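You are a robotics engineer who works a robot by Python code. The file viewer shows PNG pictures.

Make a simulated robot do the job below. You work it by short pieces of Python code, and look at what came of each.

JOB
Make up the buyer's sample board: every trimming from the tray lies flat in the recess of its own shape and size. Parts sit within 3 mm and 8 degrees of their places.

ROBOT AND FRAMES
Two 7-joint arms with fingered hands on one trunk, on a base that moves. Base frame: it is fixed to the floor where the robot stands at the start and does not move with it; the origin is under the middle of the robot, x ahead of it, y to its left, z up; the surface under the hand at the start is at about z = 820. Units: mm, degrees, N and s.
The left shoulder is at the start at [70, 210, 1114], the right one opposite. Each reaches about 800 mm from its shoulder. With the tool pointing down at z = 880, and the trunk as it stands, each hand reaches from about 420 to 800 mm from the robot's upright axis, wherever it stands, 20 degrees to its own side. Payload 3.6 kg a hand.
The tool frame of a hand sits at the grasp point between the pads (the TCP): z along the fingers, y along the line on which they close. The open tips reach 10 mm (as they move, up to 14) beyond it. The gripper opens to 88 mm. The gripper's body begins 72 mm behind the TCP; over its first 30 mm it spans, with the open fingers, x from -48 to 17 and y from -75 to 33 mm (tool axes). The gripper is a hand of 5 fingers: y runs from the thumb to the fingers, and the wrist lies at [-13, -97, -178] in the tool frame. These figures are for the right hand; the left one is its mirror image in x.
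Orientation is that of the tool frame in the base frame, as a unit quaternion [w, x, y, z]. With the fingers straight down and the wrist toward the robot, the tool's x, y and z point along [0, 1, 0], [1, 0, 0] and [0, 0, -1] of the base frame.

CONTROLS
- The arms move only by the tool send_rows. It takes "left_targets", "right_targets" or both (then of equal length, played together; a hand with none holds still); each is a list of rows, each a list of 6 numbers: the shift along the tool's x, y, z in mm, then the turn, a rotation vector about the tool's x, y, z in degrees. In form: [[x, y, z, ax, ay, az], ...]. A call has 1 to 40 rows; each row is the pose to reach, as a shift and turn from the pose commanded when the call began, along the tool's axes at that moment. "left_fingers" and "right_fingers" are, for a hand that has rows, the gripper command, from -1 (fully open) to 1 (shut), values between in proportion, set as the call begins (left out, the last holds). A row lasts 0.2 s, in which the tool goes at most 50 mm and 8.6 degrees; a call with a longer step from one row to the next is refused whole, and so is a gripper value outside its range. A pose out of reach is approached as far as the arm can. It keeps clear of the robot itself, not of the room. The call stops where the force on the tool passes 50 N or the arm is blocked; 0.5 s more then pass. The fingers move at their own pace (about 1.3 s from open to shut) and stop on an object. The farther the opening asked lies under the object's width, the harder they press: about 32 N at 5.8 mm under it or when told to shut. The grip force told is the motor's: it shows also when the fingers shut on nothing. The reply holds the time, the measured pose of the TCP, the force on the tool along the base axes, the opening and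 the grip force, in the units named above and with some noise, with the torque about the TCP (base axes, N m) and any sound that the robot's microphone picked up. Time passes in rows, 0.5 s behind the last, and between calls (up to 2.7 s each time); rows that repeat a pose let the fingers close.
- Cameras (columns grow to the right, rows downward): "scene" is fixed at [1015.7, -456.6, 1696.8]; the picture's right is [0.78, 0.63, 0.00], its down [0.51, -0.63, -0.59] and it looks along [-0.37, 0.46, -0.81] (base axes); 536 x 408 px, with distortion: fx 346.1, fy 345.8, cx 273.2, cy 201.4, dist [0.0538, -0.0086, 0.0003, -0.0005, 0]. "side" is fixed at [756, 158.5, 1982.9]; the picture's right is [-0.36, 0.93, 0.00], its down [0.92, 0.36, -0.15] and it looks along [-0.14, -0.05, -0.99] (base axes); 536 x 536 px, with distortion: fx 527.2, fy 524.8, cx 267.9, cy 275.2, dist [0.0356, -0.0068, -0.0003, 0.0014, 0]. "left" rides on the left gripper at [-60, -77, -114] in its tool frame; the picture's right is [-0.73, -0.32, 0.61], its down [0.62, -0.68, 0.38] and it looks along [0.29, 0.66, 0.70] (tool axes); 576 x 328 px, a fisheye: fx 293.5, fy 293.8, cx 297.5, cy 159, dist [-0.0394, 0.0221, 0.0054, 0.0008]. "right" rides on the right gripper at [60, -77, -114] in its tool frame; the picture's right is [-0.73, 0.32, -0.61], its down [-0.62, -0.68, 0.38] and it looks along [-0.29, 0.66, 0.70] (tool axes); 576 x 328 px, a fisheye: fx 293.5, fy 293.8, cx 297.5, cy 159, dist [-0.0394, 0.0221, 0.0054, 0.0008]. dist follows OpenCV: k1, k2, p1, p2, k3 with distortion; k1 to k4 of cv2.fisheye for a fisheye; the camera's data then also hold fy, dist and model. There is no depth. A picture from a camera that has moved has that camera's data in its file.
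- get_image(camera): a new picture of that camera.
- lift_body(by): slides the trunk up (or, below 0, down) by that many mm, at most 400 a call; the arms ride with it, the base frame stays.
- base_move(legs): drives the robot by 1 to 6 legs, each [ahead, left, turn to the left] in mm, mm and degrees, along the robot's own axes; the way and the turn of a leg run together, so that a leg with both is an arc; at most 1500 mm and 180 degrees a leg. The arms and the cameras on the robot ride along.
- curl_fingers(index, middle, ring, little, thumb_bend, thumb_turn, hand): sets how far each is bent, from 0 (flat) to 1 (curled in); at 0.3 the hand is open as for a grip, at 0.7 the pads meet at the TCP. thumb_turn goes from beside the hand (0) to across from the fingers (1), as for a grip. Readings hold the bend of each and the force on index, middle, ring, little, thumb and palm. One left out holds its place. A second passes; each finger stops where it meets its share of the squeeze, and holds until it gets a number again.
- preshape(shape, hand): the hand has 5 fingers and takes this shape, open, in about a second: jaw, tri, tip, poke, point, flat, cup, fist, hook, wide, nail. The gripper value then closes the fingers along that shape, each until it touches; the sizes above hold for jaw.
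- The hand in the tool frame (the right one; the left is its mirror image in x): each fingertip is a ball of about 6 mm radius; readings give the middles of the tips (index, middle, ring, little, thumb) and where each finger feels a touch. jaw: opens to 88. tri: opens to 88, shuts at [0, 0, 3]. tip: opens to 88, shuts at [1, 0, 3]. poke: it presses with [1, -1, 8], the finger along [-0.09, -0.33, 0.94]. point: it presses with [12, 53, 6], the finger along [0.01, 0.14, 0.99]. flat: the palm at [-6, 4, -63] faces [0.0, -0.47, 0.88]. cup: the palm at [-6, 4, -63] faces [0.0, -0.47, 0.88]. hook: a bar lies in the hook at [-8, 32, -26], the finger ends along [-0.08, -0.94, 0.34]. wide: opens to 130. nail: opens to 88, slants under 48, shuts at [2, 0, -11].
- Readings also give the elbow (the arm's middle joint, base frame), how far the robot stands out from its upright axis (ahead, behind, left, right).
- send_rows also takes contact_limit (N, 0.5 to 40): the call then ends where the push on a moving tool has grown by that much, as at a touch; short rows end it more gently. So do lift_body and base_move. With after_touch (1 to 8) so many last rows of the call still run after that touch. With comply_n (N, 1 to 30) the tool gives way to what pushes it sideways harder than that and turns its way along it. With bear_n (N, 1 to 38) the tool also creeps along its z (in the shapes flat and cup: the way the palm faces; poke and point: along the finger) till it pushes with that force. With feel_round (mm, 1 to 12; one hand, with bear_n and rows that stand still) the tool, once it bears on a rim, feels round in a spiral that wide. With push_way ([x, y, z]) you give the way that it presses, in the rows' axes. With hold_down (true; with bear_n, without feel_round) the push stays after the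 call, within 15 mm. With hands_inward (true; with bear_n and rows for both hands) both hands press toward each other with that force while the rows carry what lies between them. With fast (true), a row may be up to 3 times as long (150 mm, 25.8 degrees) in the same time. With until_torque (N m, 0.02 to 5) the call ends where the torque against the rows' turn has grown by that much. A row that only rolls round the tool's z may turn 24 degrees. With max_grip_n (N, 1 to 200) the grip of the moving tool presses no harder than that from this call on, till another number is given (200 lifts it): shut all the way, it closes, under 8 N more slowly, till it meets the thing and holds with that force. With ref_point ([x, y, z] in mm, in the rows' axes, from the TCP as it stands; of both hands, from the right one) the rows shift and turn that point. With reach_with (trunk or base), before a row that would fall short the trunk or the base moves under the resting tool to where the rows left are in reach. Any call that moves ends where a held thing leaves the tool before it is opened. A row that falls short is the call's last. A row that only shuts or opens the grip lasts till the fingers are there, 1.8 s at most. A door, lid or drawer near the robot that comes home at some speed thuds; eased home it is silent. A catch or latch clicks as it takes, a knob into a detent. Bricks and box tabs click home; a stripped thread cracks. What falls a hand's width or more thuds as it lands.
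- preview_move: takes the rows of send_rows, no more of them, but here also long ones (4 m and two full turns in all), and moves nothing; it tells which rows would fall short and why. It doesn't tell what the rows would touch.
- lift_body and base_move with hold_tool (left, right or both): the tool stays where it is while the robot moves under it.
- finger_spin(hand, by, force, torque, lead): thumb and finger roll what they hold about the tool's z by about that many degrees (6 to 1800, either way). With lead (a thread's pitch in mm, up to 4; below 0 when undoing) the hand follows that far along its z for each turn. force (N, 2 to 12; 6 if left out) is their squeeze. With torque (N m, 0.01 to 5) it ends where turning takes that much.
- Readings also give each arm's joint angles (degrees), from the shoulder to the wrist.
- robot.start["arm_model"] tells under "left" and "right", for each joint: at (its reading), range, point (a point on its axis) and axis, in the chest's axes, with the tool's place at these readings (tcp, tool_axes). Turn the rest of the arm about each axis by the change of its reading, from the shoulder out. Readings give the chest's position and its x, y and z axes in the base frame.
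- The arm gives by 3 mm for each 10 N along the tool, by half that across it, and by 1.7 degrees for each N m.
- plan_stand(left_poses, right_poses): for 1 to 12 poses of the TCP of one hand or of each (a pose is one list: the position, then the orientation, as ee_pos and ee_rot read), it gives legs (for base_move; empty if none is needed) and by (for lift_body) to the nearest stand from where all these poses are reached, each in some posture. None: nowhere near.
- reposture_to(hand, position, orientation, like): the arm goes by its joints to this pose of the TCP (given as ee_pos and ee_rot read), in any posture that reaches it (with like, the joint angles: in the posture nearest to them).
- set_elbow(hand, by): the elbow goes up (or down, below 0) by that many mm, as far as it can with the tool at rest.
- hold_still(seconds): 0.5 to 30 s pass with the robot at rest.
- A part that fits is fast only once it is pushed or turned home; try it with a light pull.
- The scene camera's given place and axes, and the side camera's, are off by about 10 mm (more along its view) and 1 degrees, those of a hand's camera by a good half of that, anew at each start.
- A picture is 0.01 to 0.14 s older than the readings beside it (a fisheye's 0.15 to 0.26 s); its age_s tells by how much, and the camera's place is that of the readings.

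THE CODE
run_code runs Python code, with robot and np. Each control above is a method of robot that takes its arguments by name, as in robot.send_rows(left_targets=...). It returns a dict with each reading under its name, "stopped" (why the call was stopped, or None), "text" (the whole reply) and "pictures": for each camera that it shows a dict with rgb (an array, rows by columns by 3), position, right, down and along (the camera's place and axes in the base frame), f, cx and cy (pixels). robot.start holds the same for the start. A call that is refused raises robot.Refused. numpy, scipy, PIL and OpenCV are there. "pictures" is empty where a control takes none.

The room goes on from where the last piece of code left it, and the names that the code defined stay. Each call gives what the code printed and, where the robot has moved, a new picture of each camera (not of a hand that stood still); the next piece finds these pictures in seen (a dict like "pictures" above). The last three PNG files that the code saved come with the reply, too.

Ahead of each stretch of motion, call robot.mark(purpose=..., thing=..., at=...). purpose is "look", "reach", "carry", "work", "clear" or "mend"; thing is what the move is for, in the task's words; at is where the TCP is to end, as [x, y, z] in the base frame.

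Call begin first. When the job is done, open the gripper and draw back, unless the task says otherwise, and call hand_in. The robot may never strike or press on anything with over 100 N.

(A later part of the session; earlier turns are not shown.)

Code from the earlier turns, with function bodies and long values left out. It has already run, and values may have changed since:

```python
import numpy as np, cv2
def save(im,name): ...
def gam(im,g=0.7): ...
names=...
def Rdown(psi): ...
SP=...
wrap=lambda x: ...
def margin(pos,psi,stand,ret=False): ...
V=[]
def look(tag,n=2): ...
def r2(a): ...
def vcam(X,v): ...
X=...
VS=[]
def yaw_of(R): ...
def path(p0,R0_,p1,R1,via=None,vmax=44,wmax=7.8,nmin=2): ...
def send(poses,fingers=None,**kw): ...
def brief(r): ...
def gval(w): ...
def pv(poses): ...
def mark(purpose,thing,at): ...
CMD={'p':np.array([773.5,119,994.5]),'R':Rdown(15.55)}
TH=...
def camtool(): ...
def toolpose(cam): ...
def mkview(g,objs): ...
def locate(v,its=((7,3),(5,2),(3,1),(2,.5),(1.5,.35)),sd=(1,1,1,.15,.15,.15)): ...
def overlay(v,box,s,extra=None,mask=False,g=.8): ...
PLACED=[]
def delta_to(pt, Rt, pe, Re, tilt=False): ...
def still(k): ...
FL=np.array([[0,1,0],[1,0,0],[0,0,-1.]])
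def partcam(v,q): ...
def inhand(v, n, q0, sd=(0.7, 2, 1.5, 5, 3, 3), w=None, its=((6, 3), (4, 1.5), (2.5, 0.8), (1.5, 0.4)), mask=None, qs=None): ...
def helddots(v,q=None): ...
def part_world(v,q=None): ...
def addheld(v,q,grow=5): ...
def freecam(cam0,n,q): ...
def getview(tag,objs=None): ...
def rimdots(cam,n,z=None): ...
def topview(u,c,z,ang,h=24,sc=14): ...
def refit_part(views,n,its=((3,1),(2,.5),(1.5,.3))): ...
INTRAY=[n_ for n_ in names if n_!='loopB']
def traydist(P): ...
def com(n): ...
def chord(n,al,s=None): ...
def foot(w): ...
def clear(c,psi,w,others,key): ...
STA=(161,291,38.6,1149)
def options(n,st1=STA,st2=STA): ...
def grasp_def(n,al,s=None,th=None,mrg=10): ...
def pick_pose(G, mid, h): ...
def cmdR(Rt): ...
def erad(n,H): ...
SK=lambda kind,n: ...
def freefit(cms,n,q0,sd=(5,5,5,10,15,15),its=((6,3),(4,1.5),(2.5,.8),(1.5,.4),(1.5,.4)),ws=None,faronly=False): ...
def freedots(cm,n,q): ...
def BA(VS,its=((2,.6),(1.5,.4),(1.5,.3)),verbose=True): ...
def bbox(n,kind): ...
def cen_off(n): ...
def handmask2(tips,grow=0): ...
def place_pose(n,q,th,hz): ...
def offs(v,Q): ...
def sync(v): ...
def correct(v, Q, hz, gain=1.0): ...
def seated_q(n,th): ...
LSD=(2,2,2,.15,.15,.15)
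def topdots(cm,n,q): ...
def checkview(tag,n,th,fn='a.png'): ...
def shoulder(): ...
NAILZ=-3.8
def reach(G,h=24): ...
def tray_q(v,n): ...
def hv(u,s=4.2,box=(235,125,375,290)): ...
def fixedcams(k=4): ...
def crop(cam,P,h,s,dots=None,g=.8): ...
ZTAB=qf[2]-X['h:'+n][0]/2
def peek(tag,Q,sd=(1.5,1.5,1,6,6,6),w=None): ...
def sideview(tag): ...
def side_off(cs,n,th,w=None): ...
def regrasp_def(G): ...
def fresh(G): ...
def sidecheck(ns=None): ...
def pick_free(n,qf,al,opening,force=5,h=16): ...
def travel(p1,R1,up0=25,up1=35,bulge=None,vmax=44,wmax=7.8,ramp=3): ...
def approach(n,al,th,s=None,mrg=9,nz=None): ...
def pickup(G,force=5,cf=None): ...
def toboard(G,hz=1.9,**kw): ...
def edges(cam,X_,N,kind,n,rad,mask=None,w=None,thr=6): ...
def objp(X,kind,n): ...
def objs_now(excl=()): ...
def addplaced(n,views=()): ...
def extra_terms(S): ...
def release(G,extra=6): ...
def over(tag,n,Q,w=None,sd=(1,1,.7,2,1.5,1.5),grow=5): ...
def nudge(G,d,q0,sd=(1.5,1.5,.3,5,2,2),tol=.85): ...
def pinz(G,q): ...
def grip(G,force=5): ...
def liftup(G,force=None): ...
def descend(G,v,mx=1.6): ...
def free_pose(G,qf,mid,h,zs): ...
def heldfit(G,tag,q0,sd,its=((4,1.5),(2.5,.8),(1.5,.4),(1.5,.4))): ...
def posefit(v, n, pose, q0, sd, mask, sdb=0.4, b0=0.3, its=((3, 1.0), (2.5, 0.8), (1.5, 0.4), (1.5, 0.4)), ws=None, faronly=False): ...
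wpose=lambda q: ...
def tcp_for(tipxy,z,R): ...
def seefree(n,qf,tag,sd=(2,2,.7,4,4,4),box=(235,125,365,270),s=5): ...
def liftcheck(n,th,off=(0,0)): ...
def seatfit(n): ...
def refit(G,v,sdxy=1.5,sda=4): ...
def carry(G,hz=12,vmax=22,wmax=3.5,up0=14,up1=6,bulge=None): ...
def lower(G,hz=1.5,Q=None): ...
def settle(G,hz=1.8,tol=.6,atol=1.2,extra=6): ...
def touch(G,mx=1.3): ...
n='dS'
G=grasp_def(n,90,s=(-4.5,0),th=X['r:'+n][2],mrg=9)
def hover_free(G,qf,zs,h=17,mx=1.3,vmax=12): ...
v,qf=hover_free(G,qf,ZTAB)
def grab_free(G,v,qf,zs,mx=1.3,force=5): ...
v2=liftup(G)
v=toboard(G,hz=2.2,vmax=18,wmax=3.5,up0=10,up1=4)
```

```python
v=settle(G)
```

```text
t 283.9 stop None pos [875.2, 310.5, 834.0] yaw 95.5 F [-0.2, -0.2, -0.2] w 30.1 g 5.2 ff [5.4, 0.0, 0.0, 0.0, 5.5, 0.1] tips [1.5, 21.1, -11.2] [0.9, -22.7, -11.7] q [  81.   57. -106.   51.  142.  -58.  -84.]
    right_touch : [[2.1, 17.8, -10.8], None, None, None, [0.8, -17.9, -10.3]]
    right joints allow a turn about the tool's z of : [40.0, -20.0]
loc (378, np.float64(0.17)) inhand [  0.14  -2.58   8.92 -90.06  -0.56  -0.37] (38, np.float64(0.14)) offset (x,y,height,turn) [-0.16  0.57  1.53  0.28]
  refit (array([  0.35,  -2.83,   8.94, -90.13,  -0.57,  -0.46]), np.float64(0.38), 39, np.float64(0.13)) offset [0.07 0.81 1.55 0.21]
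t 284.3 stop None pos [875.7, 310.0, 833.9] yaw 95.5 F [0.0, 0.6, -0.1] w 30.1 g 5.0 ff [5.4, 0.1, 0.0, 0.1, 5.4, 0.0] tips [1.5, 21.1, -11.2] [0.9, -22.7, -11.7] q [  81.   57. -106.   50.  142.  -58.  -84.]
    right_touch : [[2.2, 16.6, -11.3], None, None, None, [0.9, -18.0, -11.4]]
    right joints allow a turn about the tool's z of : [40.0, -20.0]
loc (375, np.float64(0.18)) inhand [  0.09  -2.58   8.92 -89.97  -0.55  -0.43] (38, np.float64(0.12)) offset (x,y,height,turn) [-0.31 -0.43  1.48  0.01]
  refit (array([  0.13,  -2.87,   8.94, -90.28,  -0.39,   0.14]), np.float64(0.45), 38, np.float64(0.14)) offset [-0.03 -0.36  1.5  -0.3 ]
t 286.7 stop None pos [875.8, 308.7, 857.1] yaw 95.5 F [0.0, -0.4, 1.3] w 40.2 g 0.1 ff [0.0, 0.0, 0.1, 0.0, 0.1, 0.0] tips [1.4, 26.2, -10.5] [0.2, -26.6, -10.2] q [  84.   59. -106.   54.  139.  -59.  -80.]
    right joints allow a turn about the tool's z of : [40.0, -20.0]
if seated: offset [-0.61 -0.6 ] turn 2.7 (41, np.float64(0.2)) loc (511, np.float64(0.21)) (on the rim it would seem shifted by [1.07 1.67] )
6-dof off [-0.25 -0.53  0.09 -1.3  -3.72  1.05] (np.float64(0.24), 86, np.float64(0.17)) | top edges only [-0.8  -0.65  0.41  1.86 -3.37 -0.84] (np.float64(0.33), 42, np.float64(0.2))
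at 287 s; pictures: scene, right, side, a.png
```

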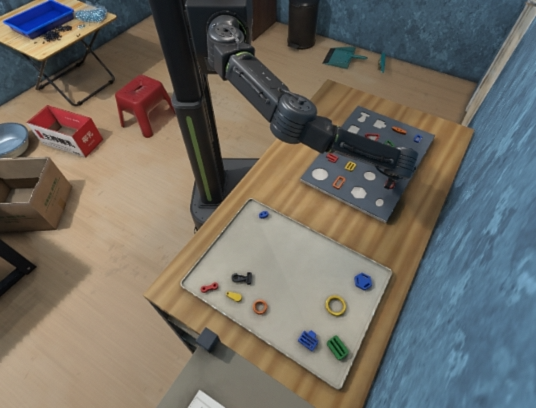

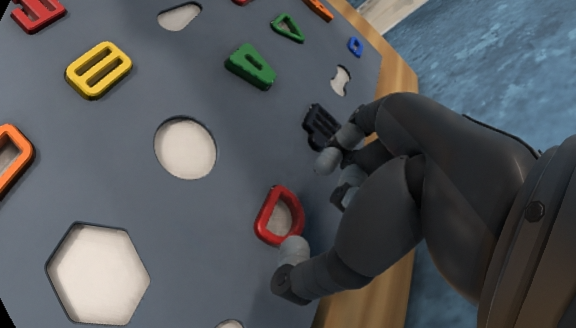

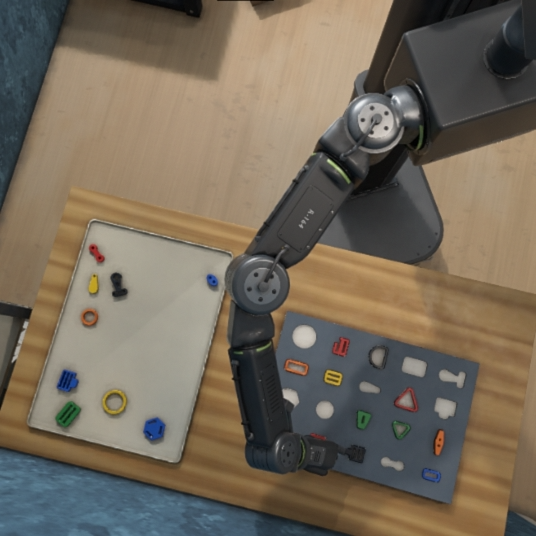

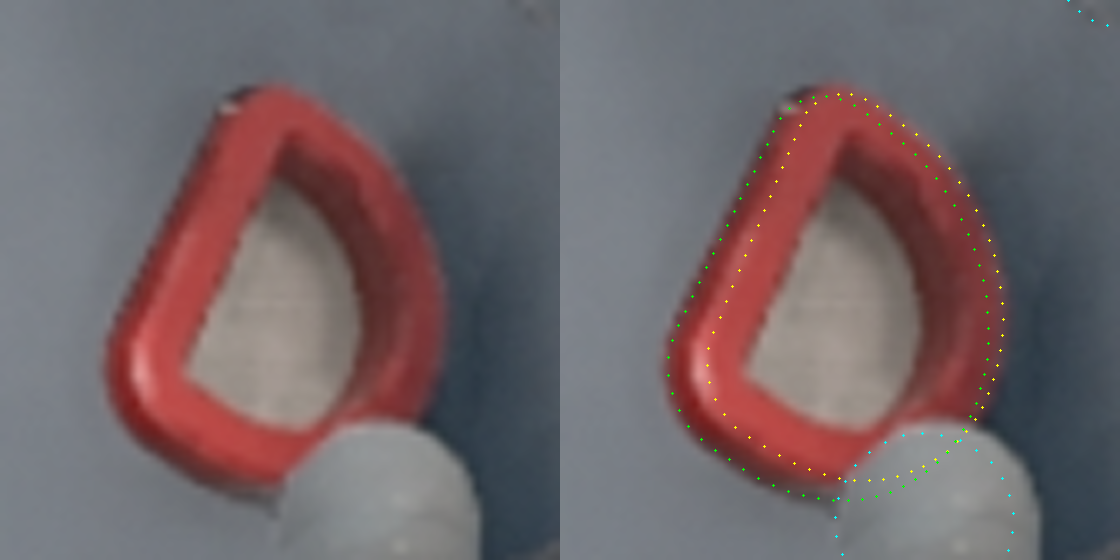

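```python
print(X['s:oval'],X['p:oval'],X['h:oval'],SP['oval'][2])
P=X['p:oval']
for al in (0,270,280,290,90):
    cc,w=chord('oval',al); print(al,round(wrap(P[2]+al)),round(w,1),clear(P[:2],P[2]+al,w,[m for m in INTRAY if m!='oval'],'p:')[:2])
for a in range(0,360,30):
    d=np.array([np.cos(np.radians(a)),np.sin(np.radians(a))]); t=np.arange(0,150,1.); f=traydist(P[:2]+t[:,None]*d); print(a,t[np.argmax(f<0)] if (f<0).any() else None,end='; ')
u=[x for x in V if x['tag'].startswith('ladderK_h')][0]
save(cv2.resize(gam(u['rgb'],.8),None,fx=2.2,fy=2.2,interpolation=cv2.INTER_CUBIC),'a.png')
```

```text
[15.53 10.57] [640.34 -21.26  63.64] [10.77  0.85] 180
0 64 29.2 [(np.float64(-10.822094035440333), 'rim')]
270 -26 19.4 [(np.float64(-9.887019527220692), 'rim')]
280 -16 19.6 [(np.float64(-3.623972291800454), 'rim')]
290 -6 20.0 [(np.float64(3.496968387170729), 'rim')]
90 154 19.4 [(np.float64(0.37656890087280814), 'rim')]
0 None; 30 64.0; 60 31.0; 90 25.0; 120 27.0; 150 41.0; 180 66.0; 210 72.0; 240 109.0; 270 None; 300 None; 330 None;
at 287 s; pictures: a.png
```

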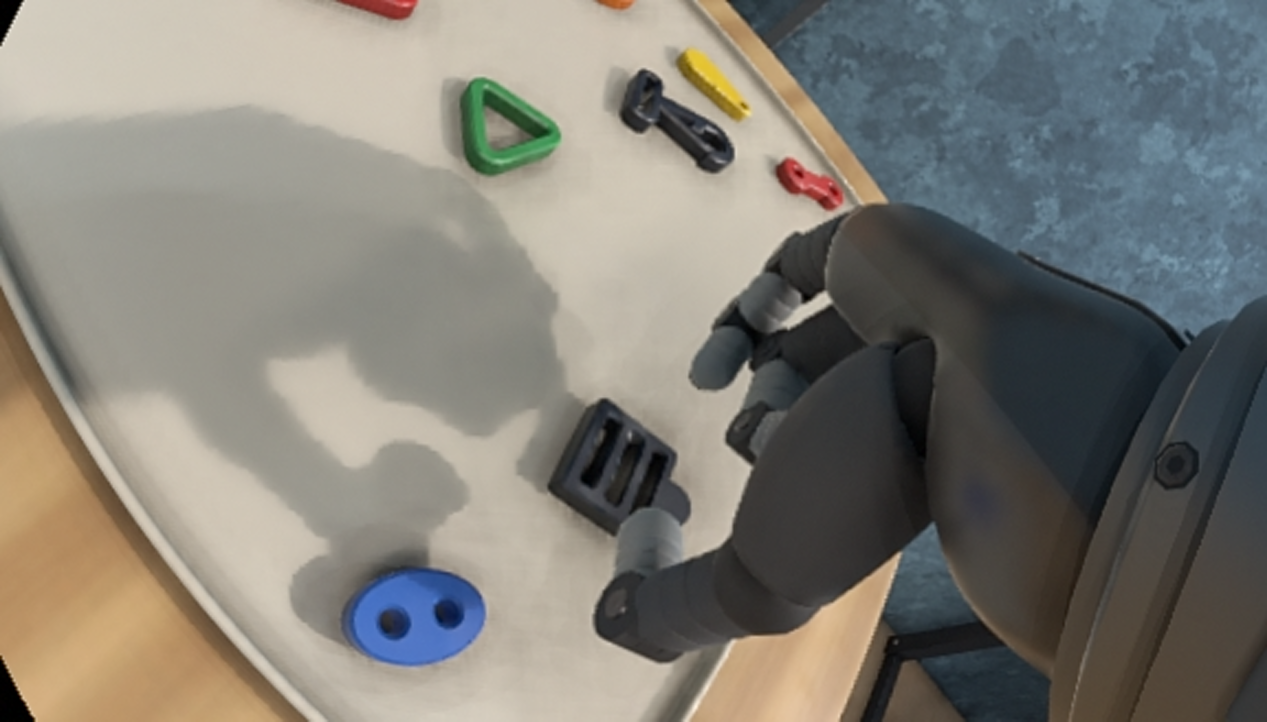

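```python
def grip(G,force=5):
    n=G['n']; VS.append(G['vt']); r=send(still(3),1.0,bear_n=3,max_grip_n=force); brief(r); print('part width %.1f'%G['w'])
    g=look(n+'_c%d'%len(V),2); INTRAY.remove(n); v=mkview(g,objs_now()); v['held']=n
    BA(VS,its=((1.5,.4),(1.5,.3)),verbose=False); X['v:'+v['id']]=X['v:'+G['vt']['id']].copy()
    q0=tray_q(v,n); addheld(v,q0,8); locate(v,sd=LSD); q0=tray_q(v,n); sync(v)
    best=None
    for its in (((6,3),(4,1.5),(2.5,.8),(1.5,.4)),((3,1.),(2.5,.8),(1.5,.4),(1.5,.4))):
        q=inhand(v,n,q0,sd=(3,2,.4,8,3,3),mask=v['hmask'],its=its); sc=q[3]-.01*q[2]
        if best is None or sc<best[0]: best=(sc,q)
    q=best[1]; v['q']=q[0]; print('before',q0,'\nheld  ',q[0],q[2:],'H',X['h:'+n]); G['vc']=v; return v
n='oval'
G,v=approach(n,286,X['r:'+n][2],mrg=8)
if v is not None: save(G['im'],'a.png')
```

```text
w 19.8 psi -10 -> 22 tray [('rim', 0)] board []
t 291.2 stop None pos [640.4, -20.5, 846.9] yaw -10.2 F [0.2, -1.5, -0.2] w 27.7 g 0.0 ff [0.0, 0.0, 0.0, 0.1, 0.0, 0.0] tips [1.3, 20.2, -10.3] [1.3, -21.2, -11.1] q [  88.  142. -117.  132.   36.  -44.   62.]
    right joints allow a turn about the tool's z of : [100.0, -330.0]
loc (220, np.float64(0.29)) [-0.77 -0.84 -0.69  0.05  0.01 -0.06] hand off by [-0.38  0.81  2.23]
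H [10.75  0.83] w 19.8
at 291 s; pictures: scene, right, side, a.png
```

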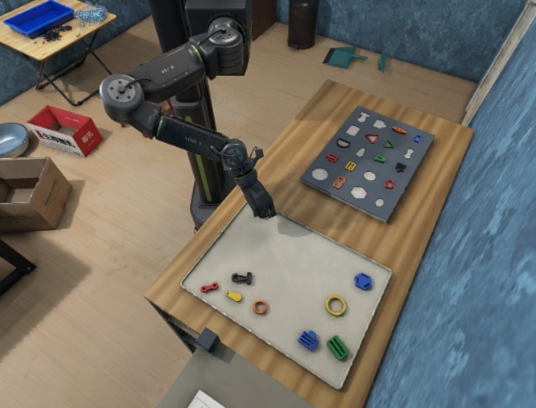

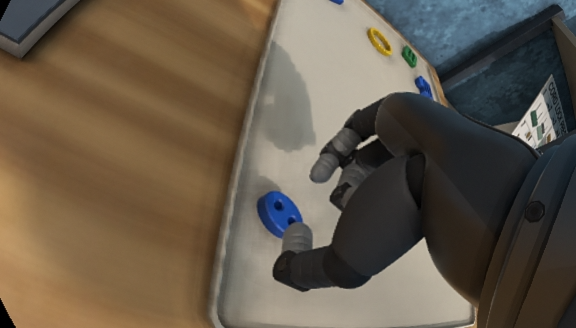

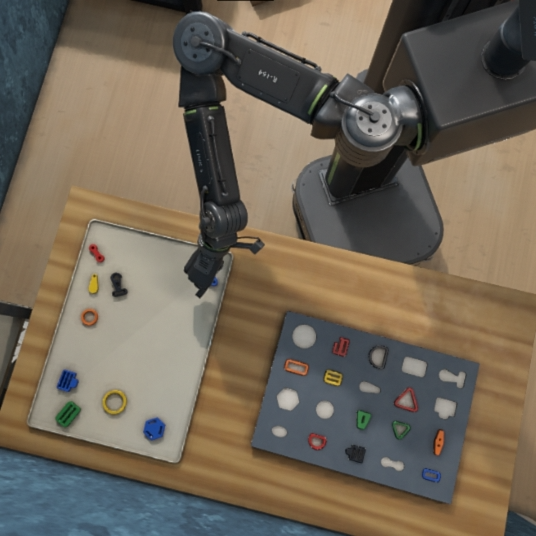

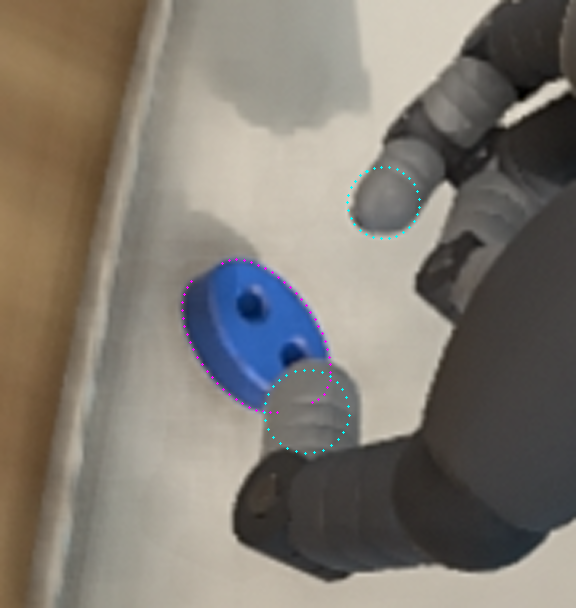

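```python
v=touch(G,1.5)
```

```text
t 293.5 stop None pos [641.2, -21.7, 819.9] yaw -10.2 F [-0.3, -0.4, 3.4] w 28.2 g 0.1 ff [2.8, 0.0, 0.1, 0.1, 0.3, 0.1] tips [0.8, 19.0, -10.6] [1.3, -21.2, -11.1] q [  86.  138. -123.  129.   27.  -40.   72.]
    left_mean force : [-0.07, 0.01, 0.28]
    right_mean force : [0.41, 0.03, 0.92]
    right_touch : [[4.4, 16.2, -4.8], None, None, None, [-0.1, -17.8, -5.4]]
    right joints allow a turn about the tool's z of : [40.0, -330.0]
loc (220, np.float64(0.23)) hand off by (ahead,left,z) [ 0.34  0.78 -5.09] yaw 0.2
at 294 s; pictures: scene, right, side, a.png
```

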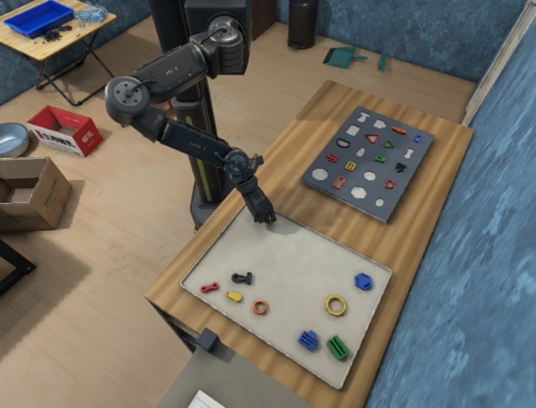

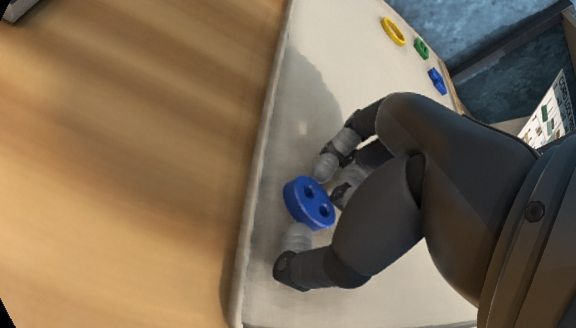

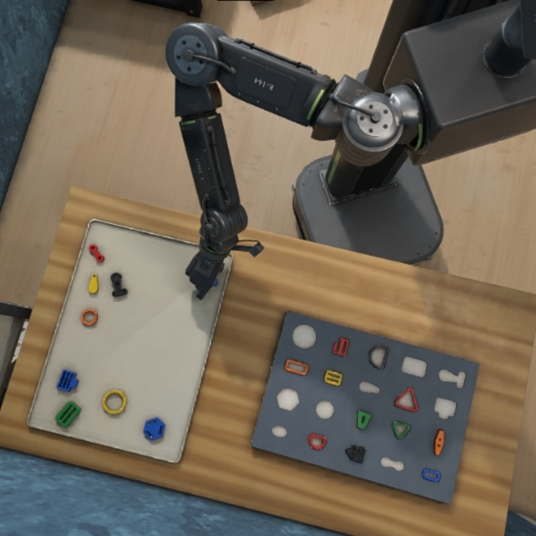

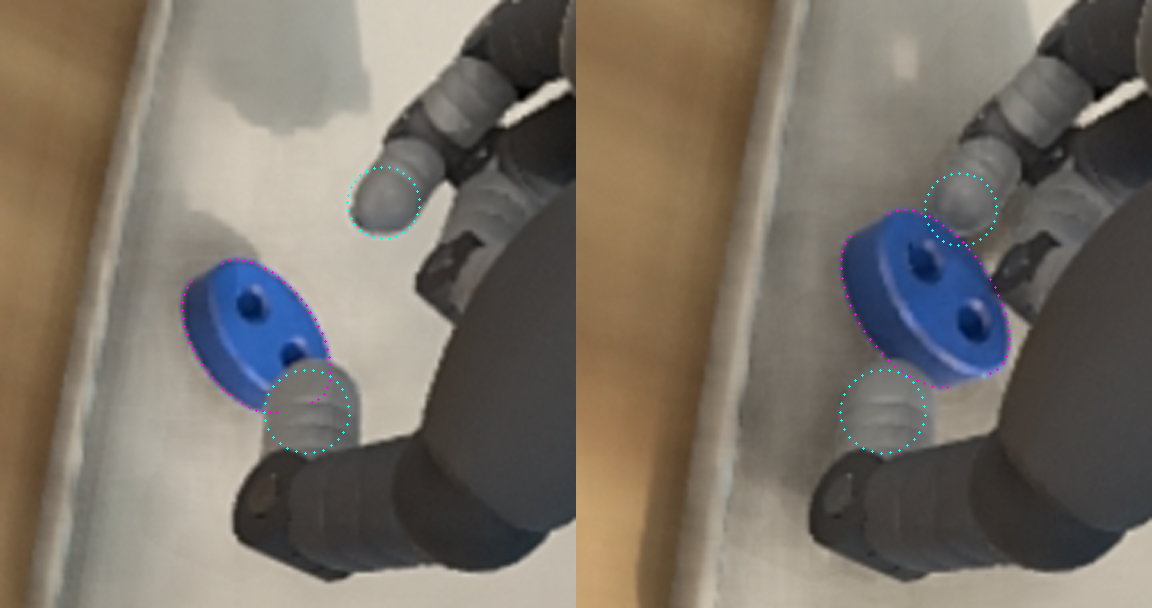

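```python
ok=pickup(G,5); print(ok)
```

```text
t 294.7 stop None pos [641.0, -22.6, 818.6] yaw -10.4 F [0.8, 0.2, 0.5] w 17.8 g 5.1 ff [3.9, 0.0, 0.0, 0.0, 2.9, 0.0] tips [2.0, 13.5, -10.4] [1.8, -16.1, -13.1] q [  86.  138. -123.  129.   27.  -40.   72.]
    left_mean force : [-0.02, 0.05, -0.12]
    right_mean force : [0.61, 0.05, 2.37]
    right_touch : [[3.0, 9.8, -10.4], None, None, None, [1.6, -11.3, -11.1]]
    right joints allow a turn about the tool's z of : [40.0, -330.0]
part width 19.8
before [ 1.25  1.31 10.73 73.83  0.    0.  ] 
held   [ 0.21  1.08 10.73 74.18 -0.82  0.41] (22, np.float64(0.11)) H [10.77  0.83]
t 295.8 stop None pos [641.2, -22.4, 839.5] yaw -10.4 F [0.0, -0.3, 0.0] w 15.9 g 4.6 ff [4.4, 0.1, 0.0, 0.0, 4.5, 0.0] tips [1.7, 12.9, -11.1] [1.3, -14.1, -11.9] q [  79.  138. -118.  131.   30.  -39.   74.]
    right_touch : [[1.9, 8.4, -10.6], None, None, None, [1.3, -11.0, -10.7]]
    right joints allow a turn about the tool's z of : [100.0, -330.0]
lifted [-0.39  0.95 10.64 77.19 -1.12  0.79] (22, np.float64(0.25))
True
at 296 s; pictures: scene, right, side, a.png
```

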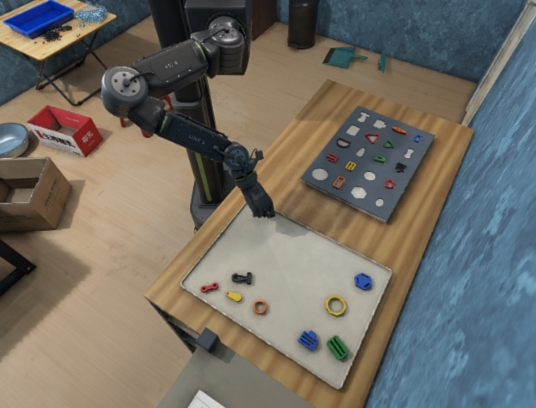

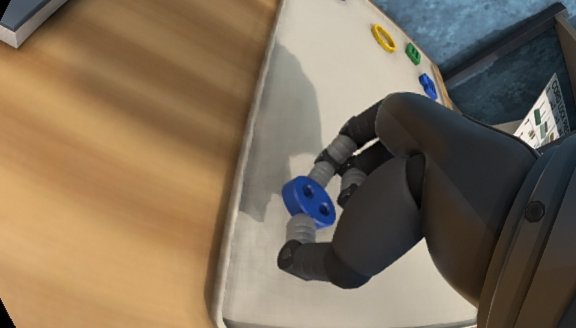

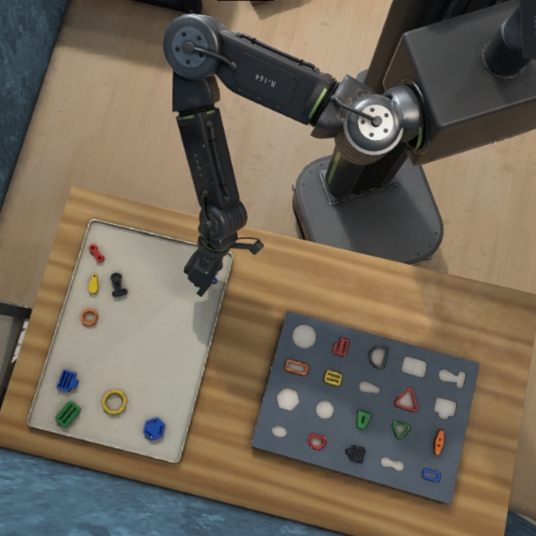

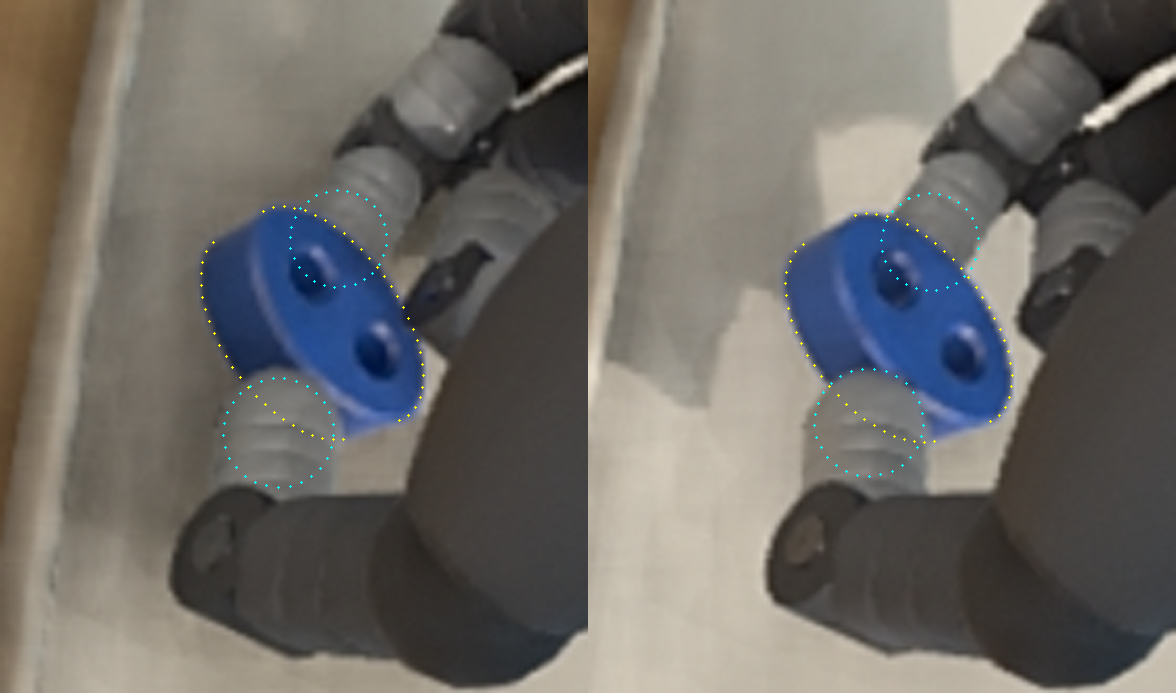

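```python
v=carry(G,up0=10,up1=5)
if v is not None: bx=(235,135,365,290); save(np.hstack([hv(G['vl'],4,bx),hv(v,4,bx)]),'a.png')
```

```text
t 300.9 stop None pos [889.4, 227.8, 845.4] yaw 18.2 F [-0.1, 0.8, 0.7] w 15.3 g 5.2 ff [4.8, 0.0, 0.0, 0.0, 4.8, 0.0] tips [1.7, 12.9, -11.1] [1.3, -14.1, -11.9] q [  80.   78. -102.   89.   58.  -39.   50.]
    right_touch : [[2.1, 9.3, -11.1], None, None, None, [0.8, -12.2, -10.6]]
    right joints allow a turn about the tool's z of : [100.0, -10.0]
rows 22 took 4.6
loc (192, np.float64(0.2)) inhand [-0.2   1.29 10.65 76.6  -1.18  0.87] (22, np.float64(0.18)) offset (x,y,height,turn) [ 1.97 -0.7  12.86 -0.63]
  refit (array([-0.02,  1.02, 10.65, 77.25, -0.86,  0.63]), np.float64(0.31), 21, np.float64(0.2)) offset [ 2.28 -0.92 12.78  0.03]
at 301 s; pictures: scene, right, side, a.png
```

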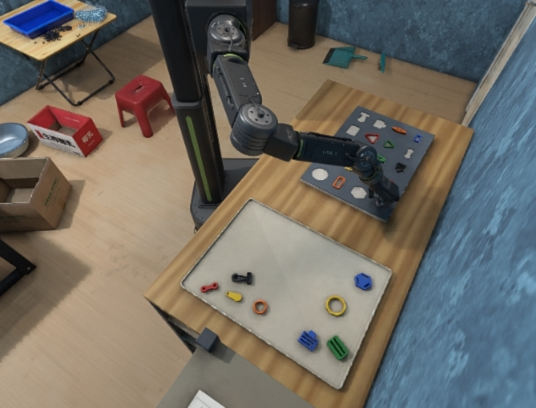

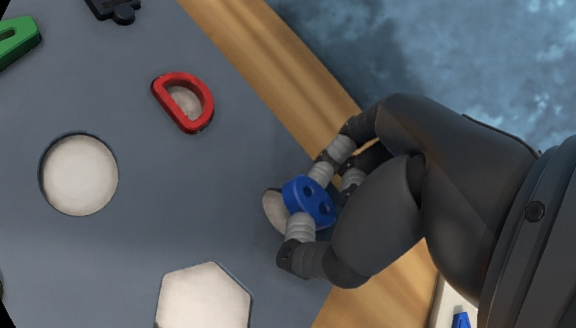

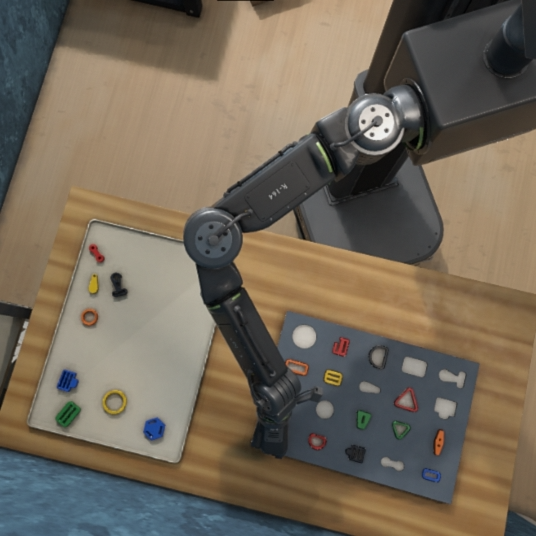

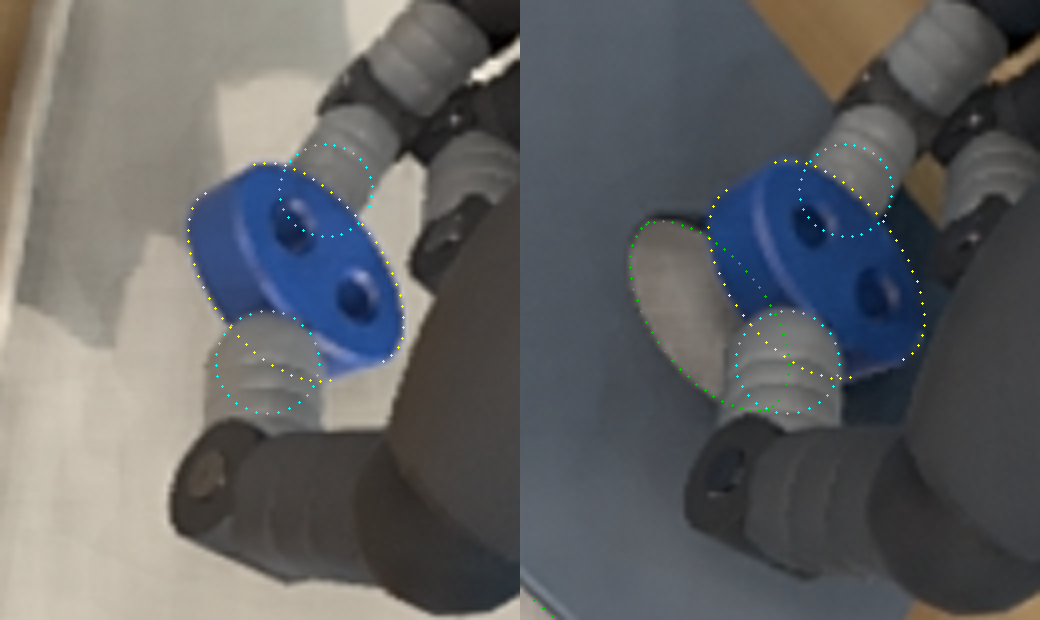

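```python
v=lower(G,2.1); v=settle(G,atol=2)
```

```text
t 301.8 stop None pos [886.2, 228.8, 834.2] yaw 18.2 F [-0.1, 0.2, 0.3] w 15.3 g 4.9 ff [4.7, 0.0, 0.1, 0.0, 4.7, 0.0] tips [1.7, 12.9, -11.1] [1.3, -14.1, -11.9] q [  78.   78. -102.   89.   56.  -38.   52.]
    right_touch : [[1.5, 9.2, -11.4], None, None, None, [1.9, -11.3, -10.3]]
    right joints allow a turn about the tool's z of : [100.0, -10.0]
loc (165, np.float64(0.2)) inhand [-0.18  1.17 10.64 76.9  -0.96  0.64] (22, np.float64(0.2)) offset (x,y,height,turn) [-1.   -0.52  1.92 -0.36]
  refit (array([-0.06,  0.9 , 10.65, 76.72, -0.96,  0.61]), np.float64(0.35), 22, np.float64(0.17)) offset [-0.81 -0.75  1.93 -0.54]
t 302.3 stop None pos [887.6, 229.2, 834.1] yaw 18.8 F [-0.9, -0.2, -0.9] w 15.3 g 5.0 ff [4.7, 0.1, 0.0, 0.0, 4.7, 0.0] tips [1.7, 12.9, -11.1] [1.3, -14.1, -11.9] q [  78.   78. -102.   88.   57.  -38.   51.]
    right_touch : [[2.1, 8.8, -11.3], None, None, None, [1.0, -10.6, -11.5]]
    right joints allow a turn about the tool's z of : [100.0, -10.0]
loc (161, np.float64(0.23)) inhand [-0.19  1.15 10.64 76.3  -1.06  0.61] (22, np.float64(0.24)) offset (x,y,height,turn) [-1.04  0.05  1.84 -0.6 ]
  refit (array([-0.18,  0.83, 10.66, 75.4 , -0.98,  0.7 ]), np.float64(0.43), 22, np.float64(0.16)) offset [-0.93 -0.25  1.85 -1.5 ]
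t 302.9 stop None pos [888.2, 230.5, 834.1] yaw 20.3 F [0.5, 0.1, 0.2] w 15.3 g 5.0 ff [4.6, 0.0, 0.0, 0.0, 4.8, 0.0] tips [1.7, 12.9, -11.1] [1.3, -14.1, -11.9] q [  78.   78. -102.   88.   59.  -37.   48.]
    right_touch : [[2.1, 8.9, -11.4], None, None, None, [1.0, -9.9, -11.4]]
    right joints allow a turn about the tool's z of : [100.0, -10.0]
loc (158, np.float64(0.21)) inhand [-0.22  1.24 10.64 75.33 -1.01  0.7 ] (22, np.float64(0.14)) offset (x,y,height,turn) [ 0.17  0.77  1.71 -0.36]
  refit (array([-0.12,  1.05, 10.65, 75.55, -0.64,  0.48]), np.float64(0.27), 22, np.float64(0.12)) offset [ 0.34  0.63  1.72 -0.13]
t 305.2 stop None pos [889.0, 229.3, 858.1] yaw 20.3 F [-0.7, 0.4, 0.5] w 25.8 g 0.1 ff [0.1, 0.0, 0.0, 0.0, 0.1, 0.0] tips [1.2, 19.0, -9.5] [2.0, -20.0, -11.0] q [  80.   79. -100.   90.   61.  -40.   46.]
    right joints allow a turn about the tool's z of : [100.0, -20.0]
if seated: offset [-0.11  0.11] turn 1.1 (29, np.float64(0.17)) loc (216, np.float64(0.14)) (on the rim it would seem shifted by [ 1.89 -0.59] )
6-dof off [ 0.54 -0.23 -0.44  2.18  0.77  5.7 ] (np.float64(0.09), 58, np.float64(0.18)) | top edges only [-0.57  0.1   0.22  0.54  0.03 -1.3 ] (np.float64(0.3), 28, np.float64(0.15))
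at 305 s; pictures: scene, right, side, a.png
```

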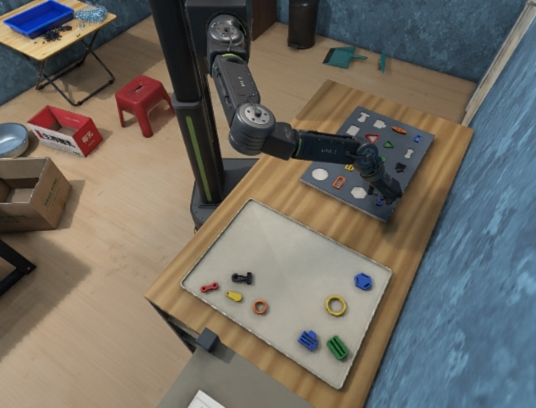

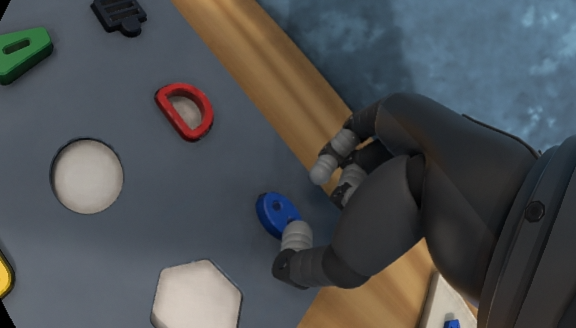

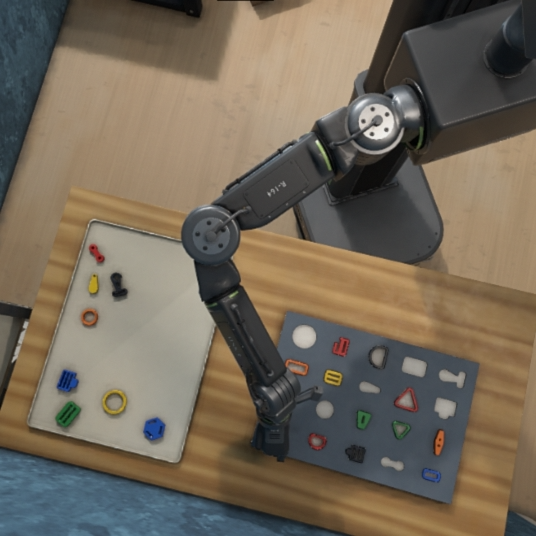

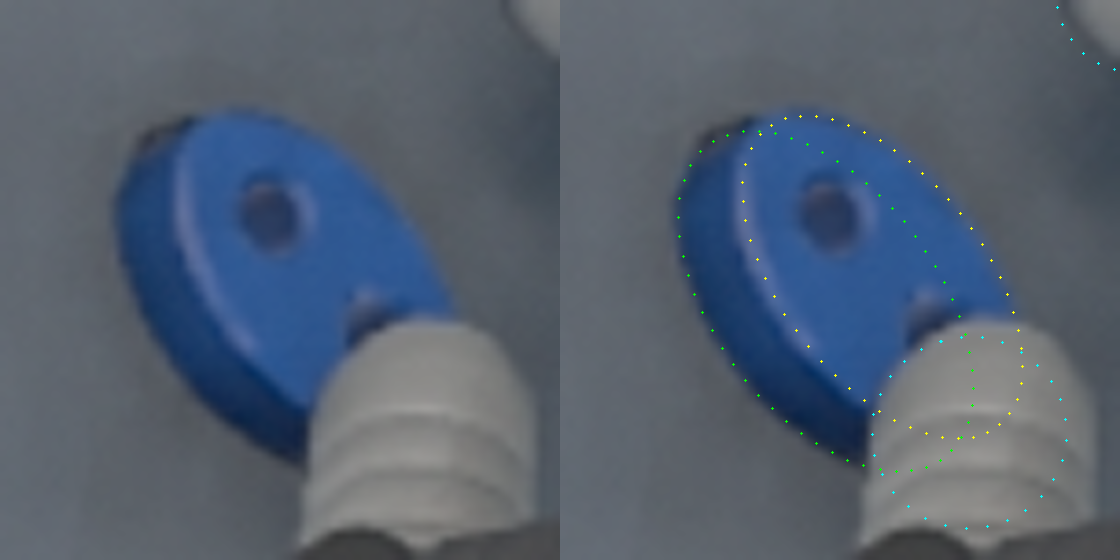

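```python
def opts(n,als,psis,s=None):
    P=X['p:'+n]
    for al in als:
        cc,w=chord(n,al,s); print(n,'pick al',al,'psi %.0f w %.1f'%(wrap(P[2]+al),w),'reach %.0f'%margin(np.array([*P[:2],821.]),P[2]+al,STA),[(m,int(d)) for d,m in clear(P[:2]+r2(P[2])@cc,P[2]+al,w,[m for m in INTRAY if m!=n],'p:')[:2]])
    for ps in psis:
        print('   place psi',ps,'reach %.0f'%margin(np.array([*X['r:'+n][:2],834.]),ps,STA),[(m,int(d)) for d,m in clear(X['r:'+n][:2],ps,w-4,PLACED,'r:')[:2]])
opts('hex',(330,30,270),(5.5,65.5,-54.5))
opts('ringL',(310,320,330,340,350,0),(-10,5,20,35,50,65))
opts('ringS',(320,335,345,355,5),(5,20,35,50,65))
print(X['s:ringL'],X['s:ringS'],X['s:hex'])
```

```text
hex pick al 330 psi -21 w 41.2 reach 28 [('rim', 13), ('ringL', 67)]
hex pick al 30 psi 39 w 41.2 reach -99 [('rim', 14), ('ringL', 32)]
hex pick al 270 psi -81 w 41.2 reach -99 [('rim', 4), ('ringL', 33)]
   place psi 5.5 reach 28 [('rectO', 0), ('oval', 15)]
   place psi 65.5 reach 33 [('rectO', 28), ('oval', 39)]
   place psi -54.5 reach 2 [('rectO', 28), ('sliderS', 28)]
ringL pick al 310 psi -53 w 48.4 reach 3 [('sliderL', 24), ('hex', 44)]
ringL pick al 320 psi -43 w 48.4 reach 13 [('sliderL', 24), ('rim', 52)]
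ringL pick al 330 psi -33 w 48.4 reach 15 [('sliderL', 28), ('rim', 47)]
ringL pick al 340 psi -23 w 48.4 reach 13 [('sliderL', 34), ('rim', 43)]
ringL pick al 350 psi -13 w 48.4 reach 4 [('rim', 41), ('sliderL', 42)]
ringL pick al 0 psi -3 w 48.4 reach -99 [('rim', 40), ('sliderL', 50)]
   place psi -10 reach -90 [('rectO', 10), ('ghook', 52)]
   place psi 5 reach 8 [('rectO', 10), ('sliderS', 57)]
   place psi 20 reach 9 [('rectO', 9), ('sliderS', 47)]
   place psi 35 reach 13 [('rectO', 12), ('sliderS', 40)]
   place psi 50 reach 17 [('rectO', 19), ('ghook', 30)]
   place psi 65 reach 22 [('ghook', 22), ('rectO', 30)]
ringS pick al 320 psi -40 w 34.6 reach 44 [('snap', 10), ('rim', 24)]
ringS pick al 335 psi -25 w 34.6 reach 34 [('snap', 11), ('pull', 19)]
ringS pick al 345 psi -15 w 34.6 reach 23 [('snap', 10), ('pull', 10)]
ringS pick al 355 psi -5 w 34.6 reach 23 [('pull', 1), ('snap', 14)]
ringS pick al 5 psi 5 w 34.6 reach 16 [('pull', -4), ('snap', 21)]
   place psi 5 reach 22 [('sliderS', 1), ('dS', 15)]
   place psi 20 reach 31 [('sliderS', 0), ('dS', 14)]
   place psi 35 reach 39 [('sliderS', 5), ('dS', 16)]
   place psi 50 reach 46 [('sliderS', 17), ('dS', 23)]
   place psi 65 reach 48 [('rectO', 28), ('sliderS', 29)]
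[25.13] [18.2] [21.5   4.74]
at 305 s; pictures: none, as the robot has not moved
```

```python
n='hex'
G,v=approach(n,330,X['r:'+n][2],mrg=6.2)
if v is not None: save(G['im'],'a.png')
```

```text
w 41.2 psi -21 -> 6 tray [] board [('rectO', 0)]
t 307.4 stop None pos [976.7, -14.6, 847.4] yaw -21.2 F [-0.4, -1.1, -0.3] w 47.5 g 0.1 ff [0.0, 0.1, 0.0, 0.0, 0.0, 0.0] tips [-0.3, 30.0, -11.4] [-0.4, -29.6, -11.0] q [  79.   77. -106.   48.   80.  -38.   45.]
    right joints allow a turn about the tool's z of : [40.0, -10.0]
loc (164, np.float64(0.15)) [ 0.21  0.1   0.12  0.1  -0.09 -0.15] hand off by [ 1.47 -0.07  2.53]
H [7.64 0.82] w 41.2
at 307 s; pictures: scene, right, side, a.png
```

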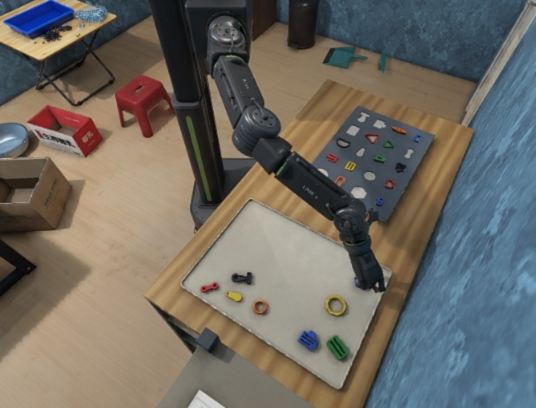

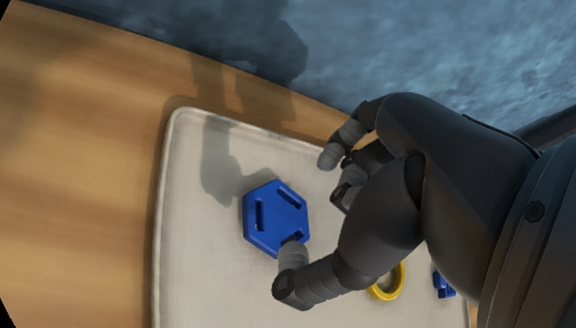

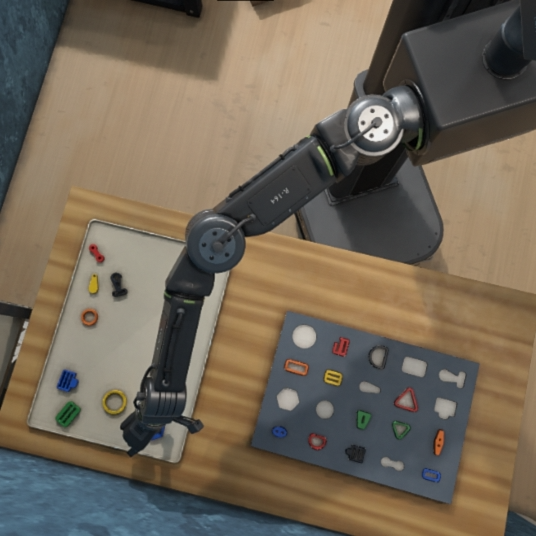

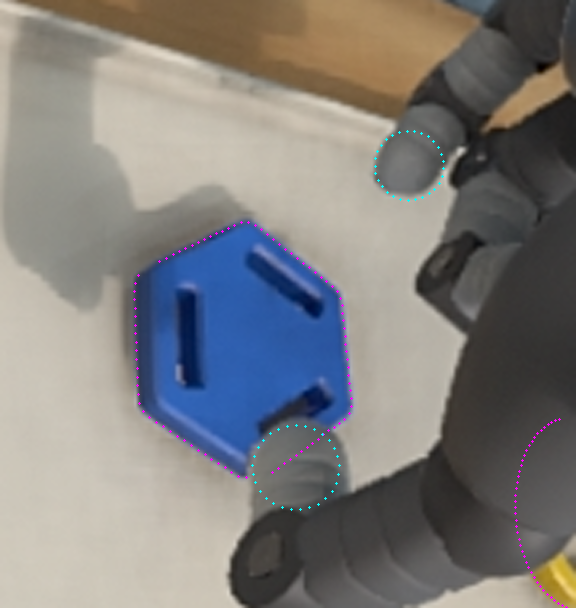

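```python
print(G['open']); G['open']=47.4; v=touch(G,.9)
```

```text
47.40000000000059
t 309.6 stop None pos [976.2, -16.6, 820.2] yaw -21.2 F [1.5, -0.3, 3.1] w 47.2 g 0.0 ff [0.0, 0.0, 0.0, 0.1, 3.0, 0.0] tips [-0.3, 30.0, -11.4] [-0.4, -29.6, -11.0] q [  74.   74. -107.   44.   83.  -34.   45.]
    left_mean force : [-0.16, 0.03, -0.04]
    right_mean force : [0.28, -0.08, 1.29]
    right_touch : [None, None, None, None, [-2.8, -26.4, -3.9]]
    right joints allow a turn about the tool's z of : [40.0, -10.0]
loc (98, np.float64(0.18)) hand off by (ahead,left,z) [ 0.45 -0.2  -5.21] yaw 0.0
at 310 s; pictures: scene, right, side, a.png
```

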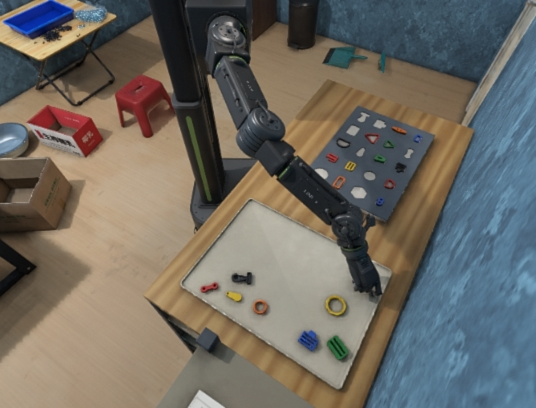

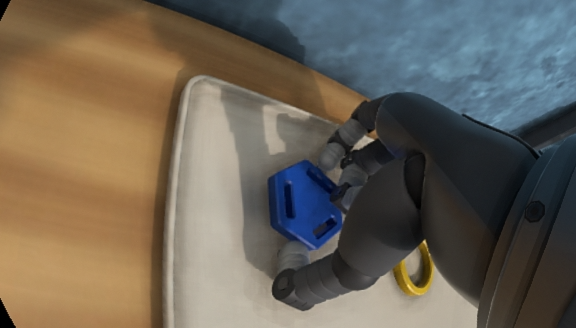

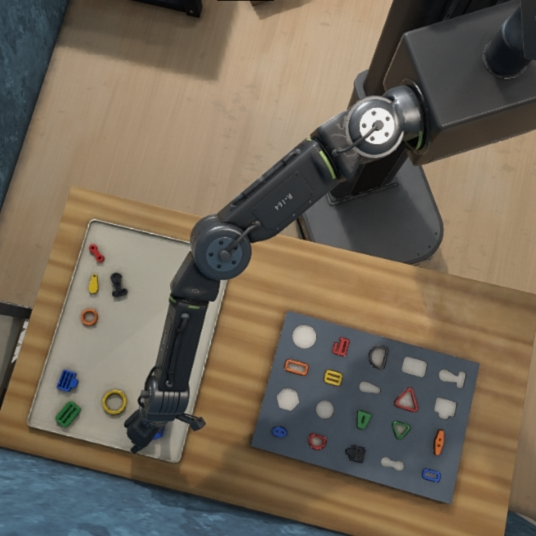

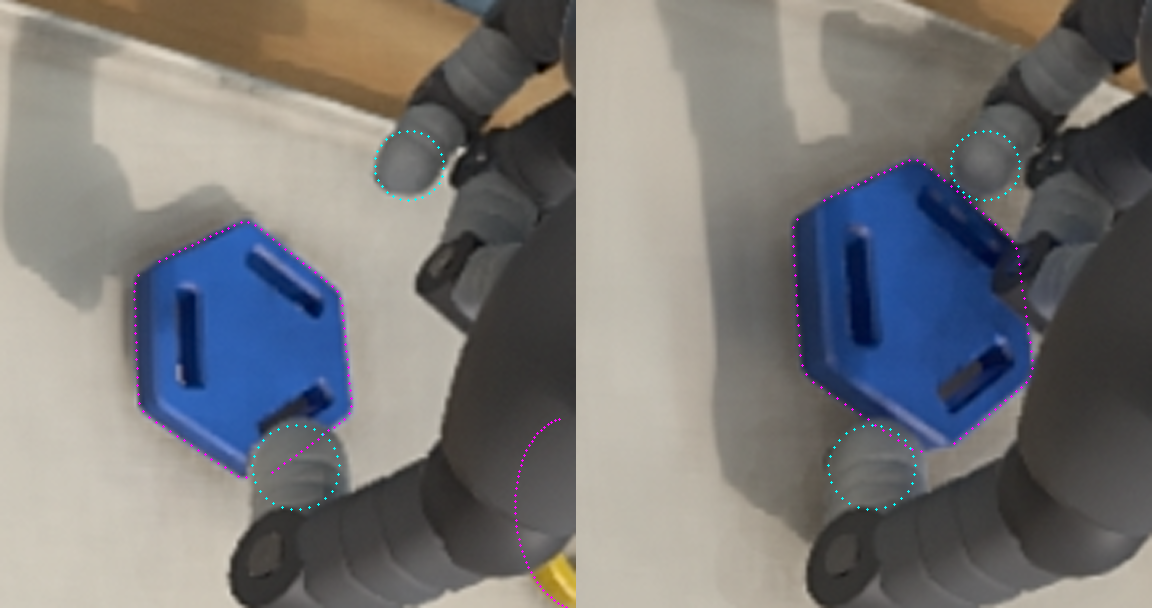

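```python
ok=pickup(G,5); print(ok)
```

```text
t 311.0 stop None pos [976.3, -16.5, 819.8] yaw -21.2 F [-0.3, 0.2, 3.3] w 37.7 g 5.3 ff [6.1, 0.0, 0.0, 0.0, 3.9, 0.0] tips [1.0, 24.7, -11.4] [0.5, -25.0, -12.4] q [  74.   74. -107.   44.   83.  -34.   45.]
    left_mean force : [-0.02, 0.0, -0.03]
    right_mean force : [0.62, -0.12, 2.11]
    right_touch : [[1.8, 20.0, -8.8], None, None, None, [1.2, -21.1, -12.0]]
    right joints allow a turn about the tool's z of : [40.0, -10.0]
part width 41.2
before [-0.39  1.5   9.74 29.93  0.    0.  ] 
held   [ 0.    1.54  9.84 31.02 -0.21  0.08] (60, np.float64(0.17)) H [7.64 0.83]
t 312.3 stop None pos [975.1, -17.1, 838.0] yaw -21.2 F [-0.1, 0.4, -0.2] w 37.1 g 4.6 ff [4.4, 0.0, 0.1, 0.0, 4.4, 0.1] tips [0.9, 24.5, -9.9] [0.5, -25.0, -12.4] q [  77.   77. -106.   48.   80.  -37.   46.]
    right_touch : [[1.0, 20.7, -9.8], None, None, None, [0.8, -20.6, -12.3]]
    right joints allow a turn about the tool's z of : [40.0, -10.0]
lifted [-0.26  1.57  9.71 30.61 -1.27  1.37] (60, np.float64(0.1))
True
at 312 s; pictures: scene, right, side, a.png
```

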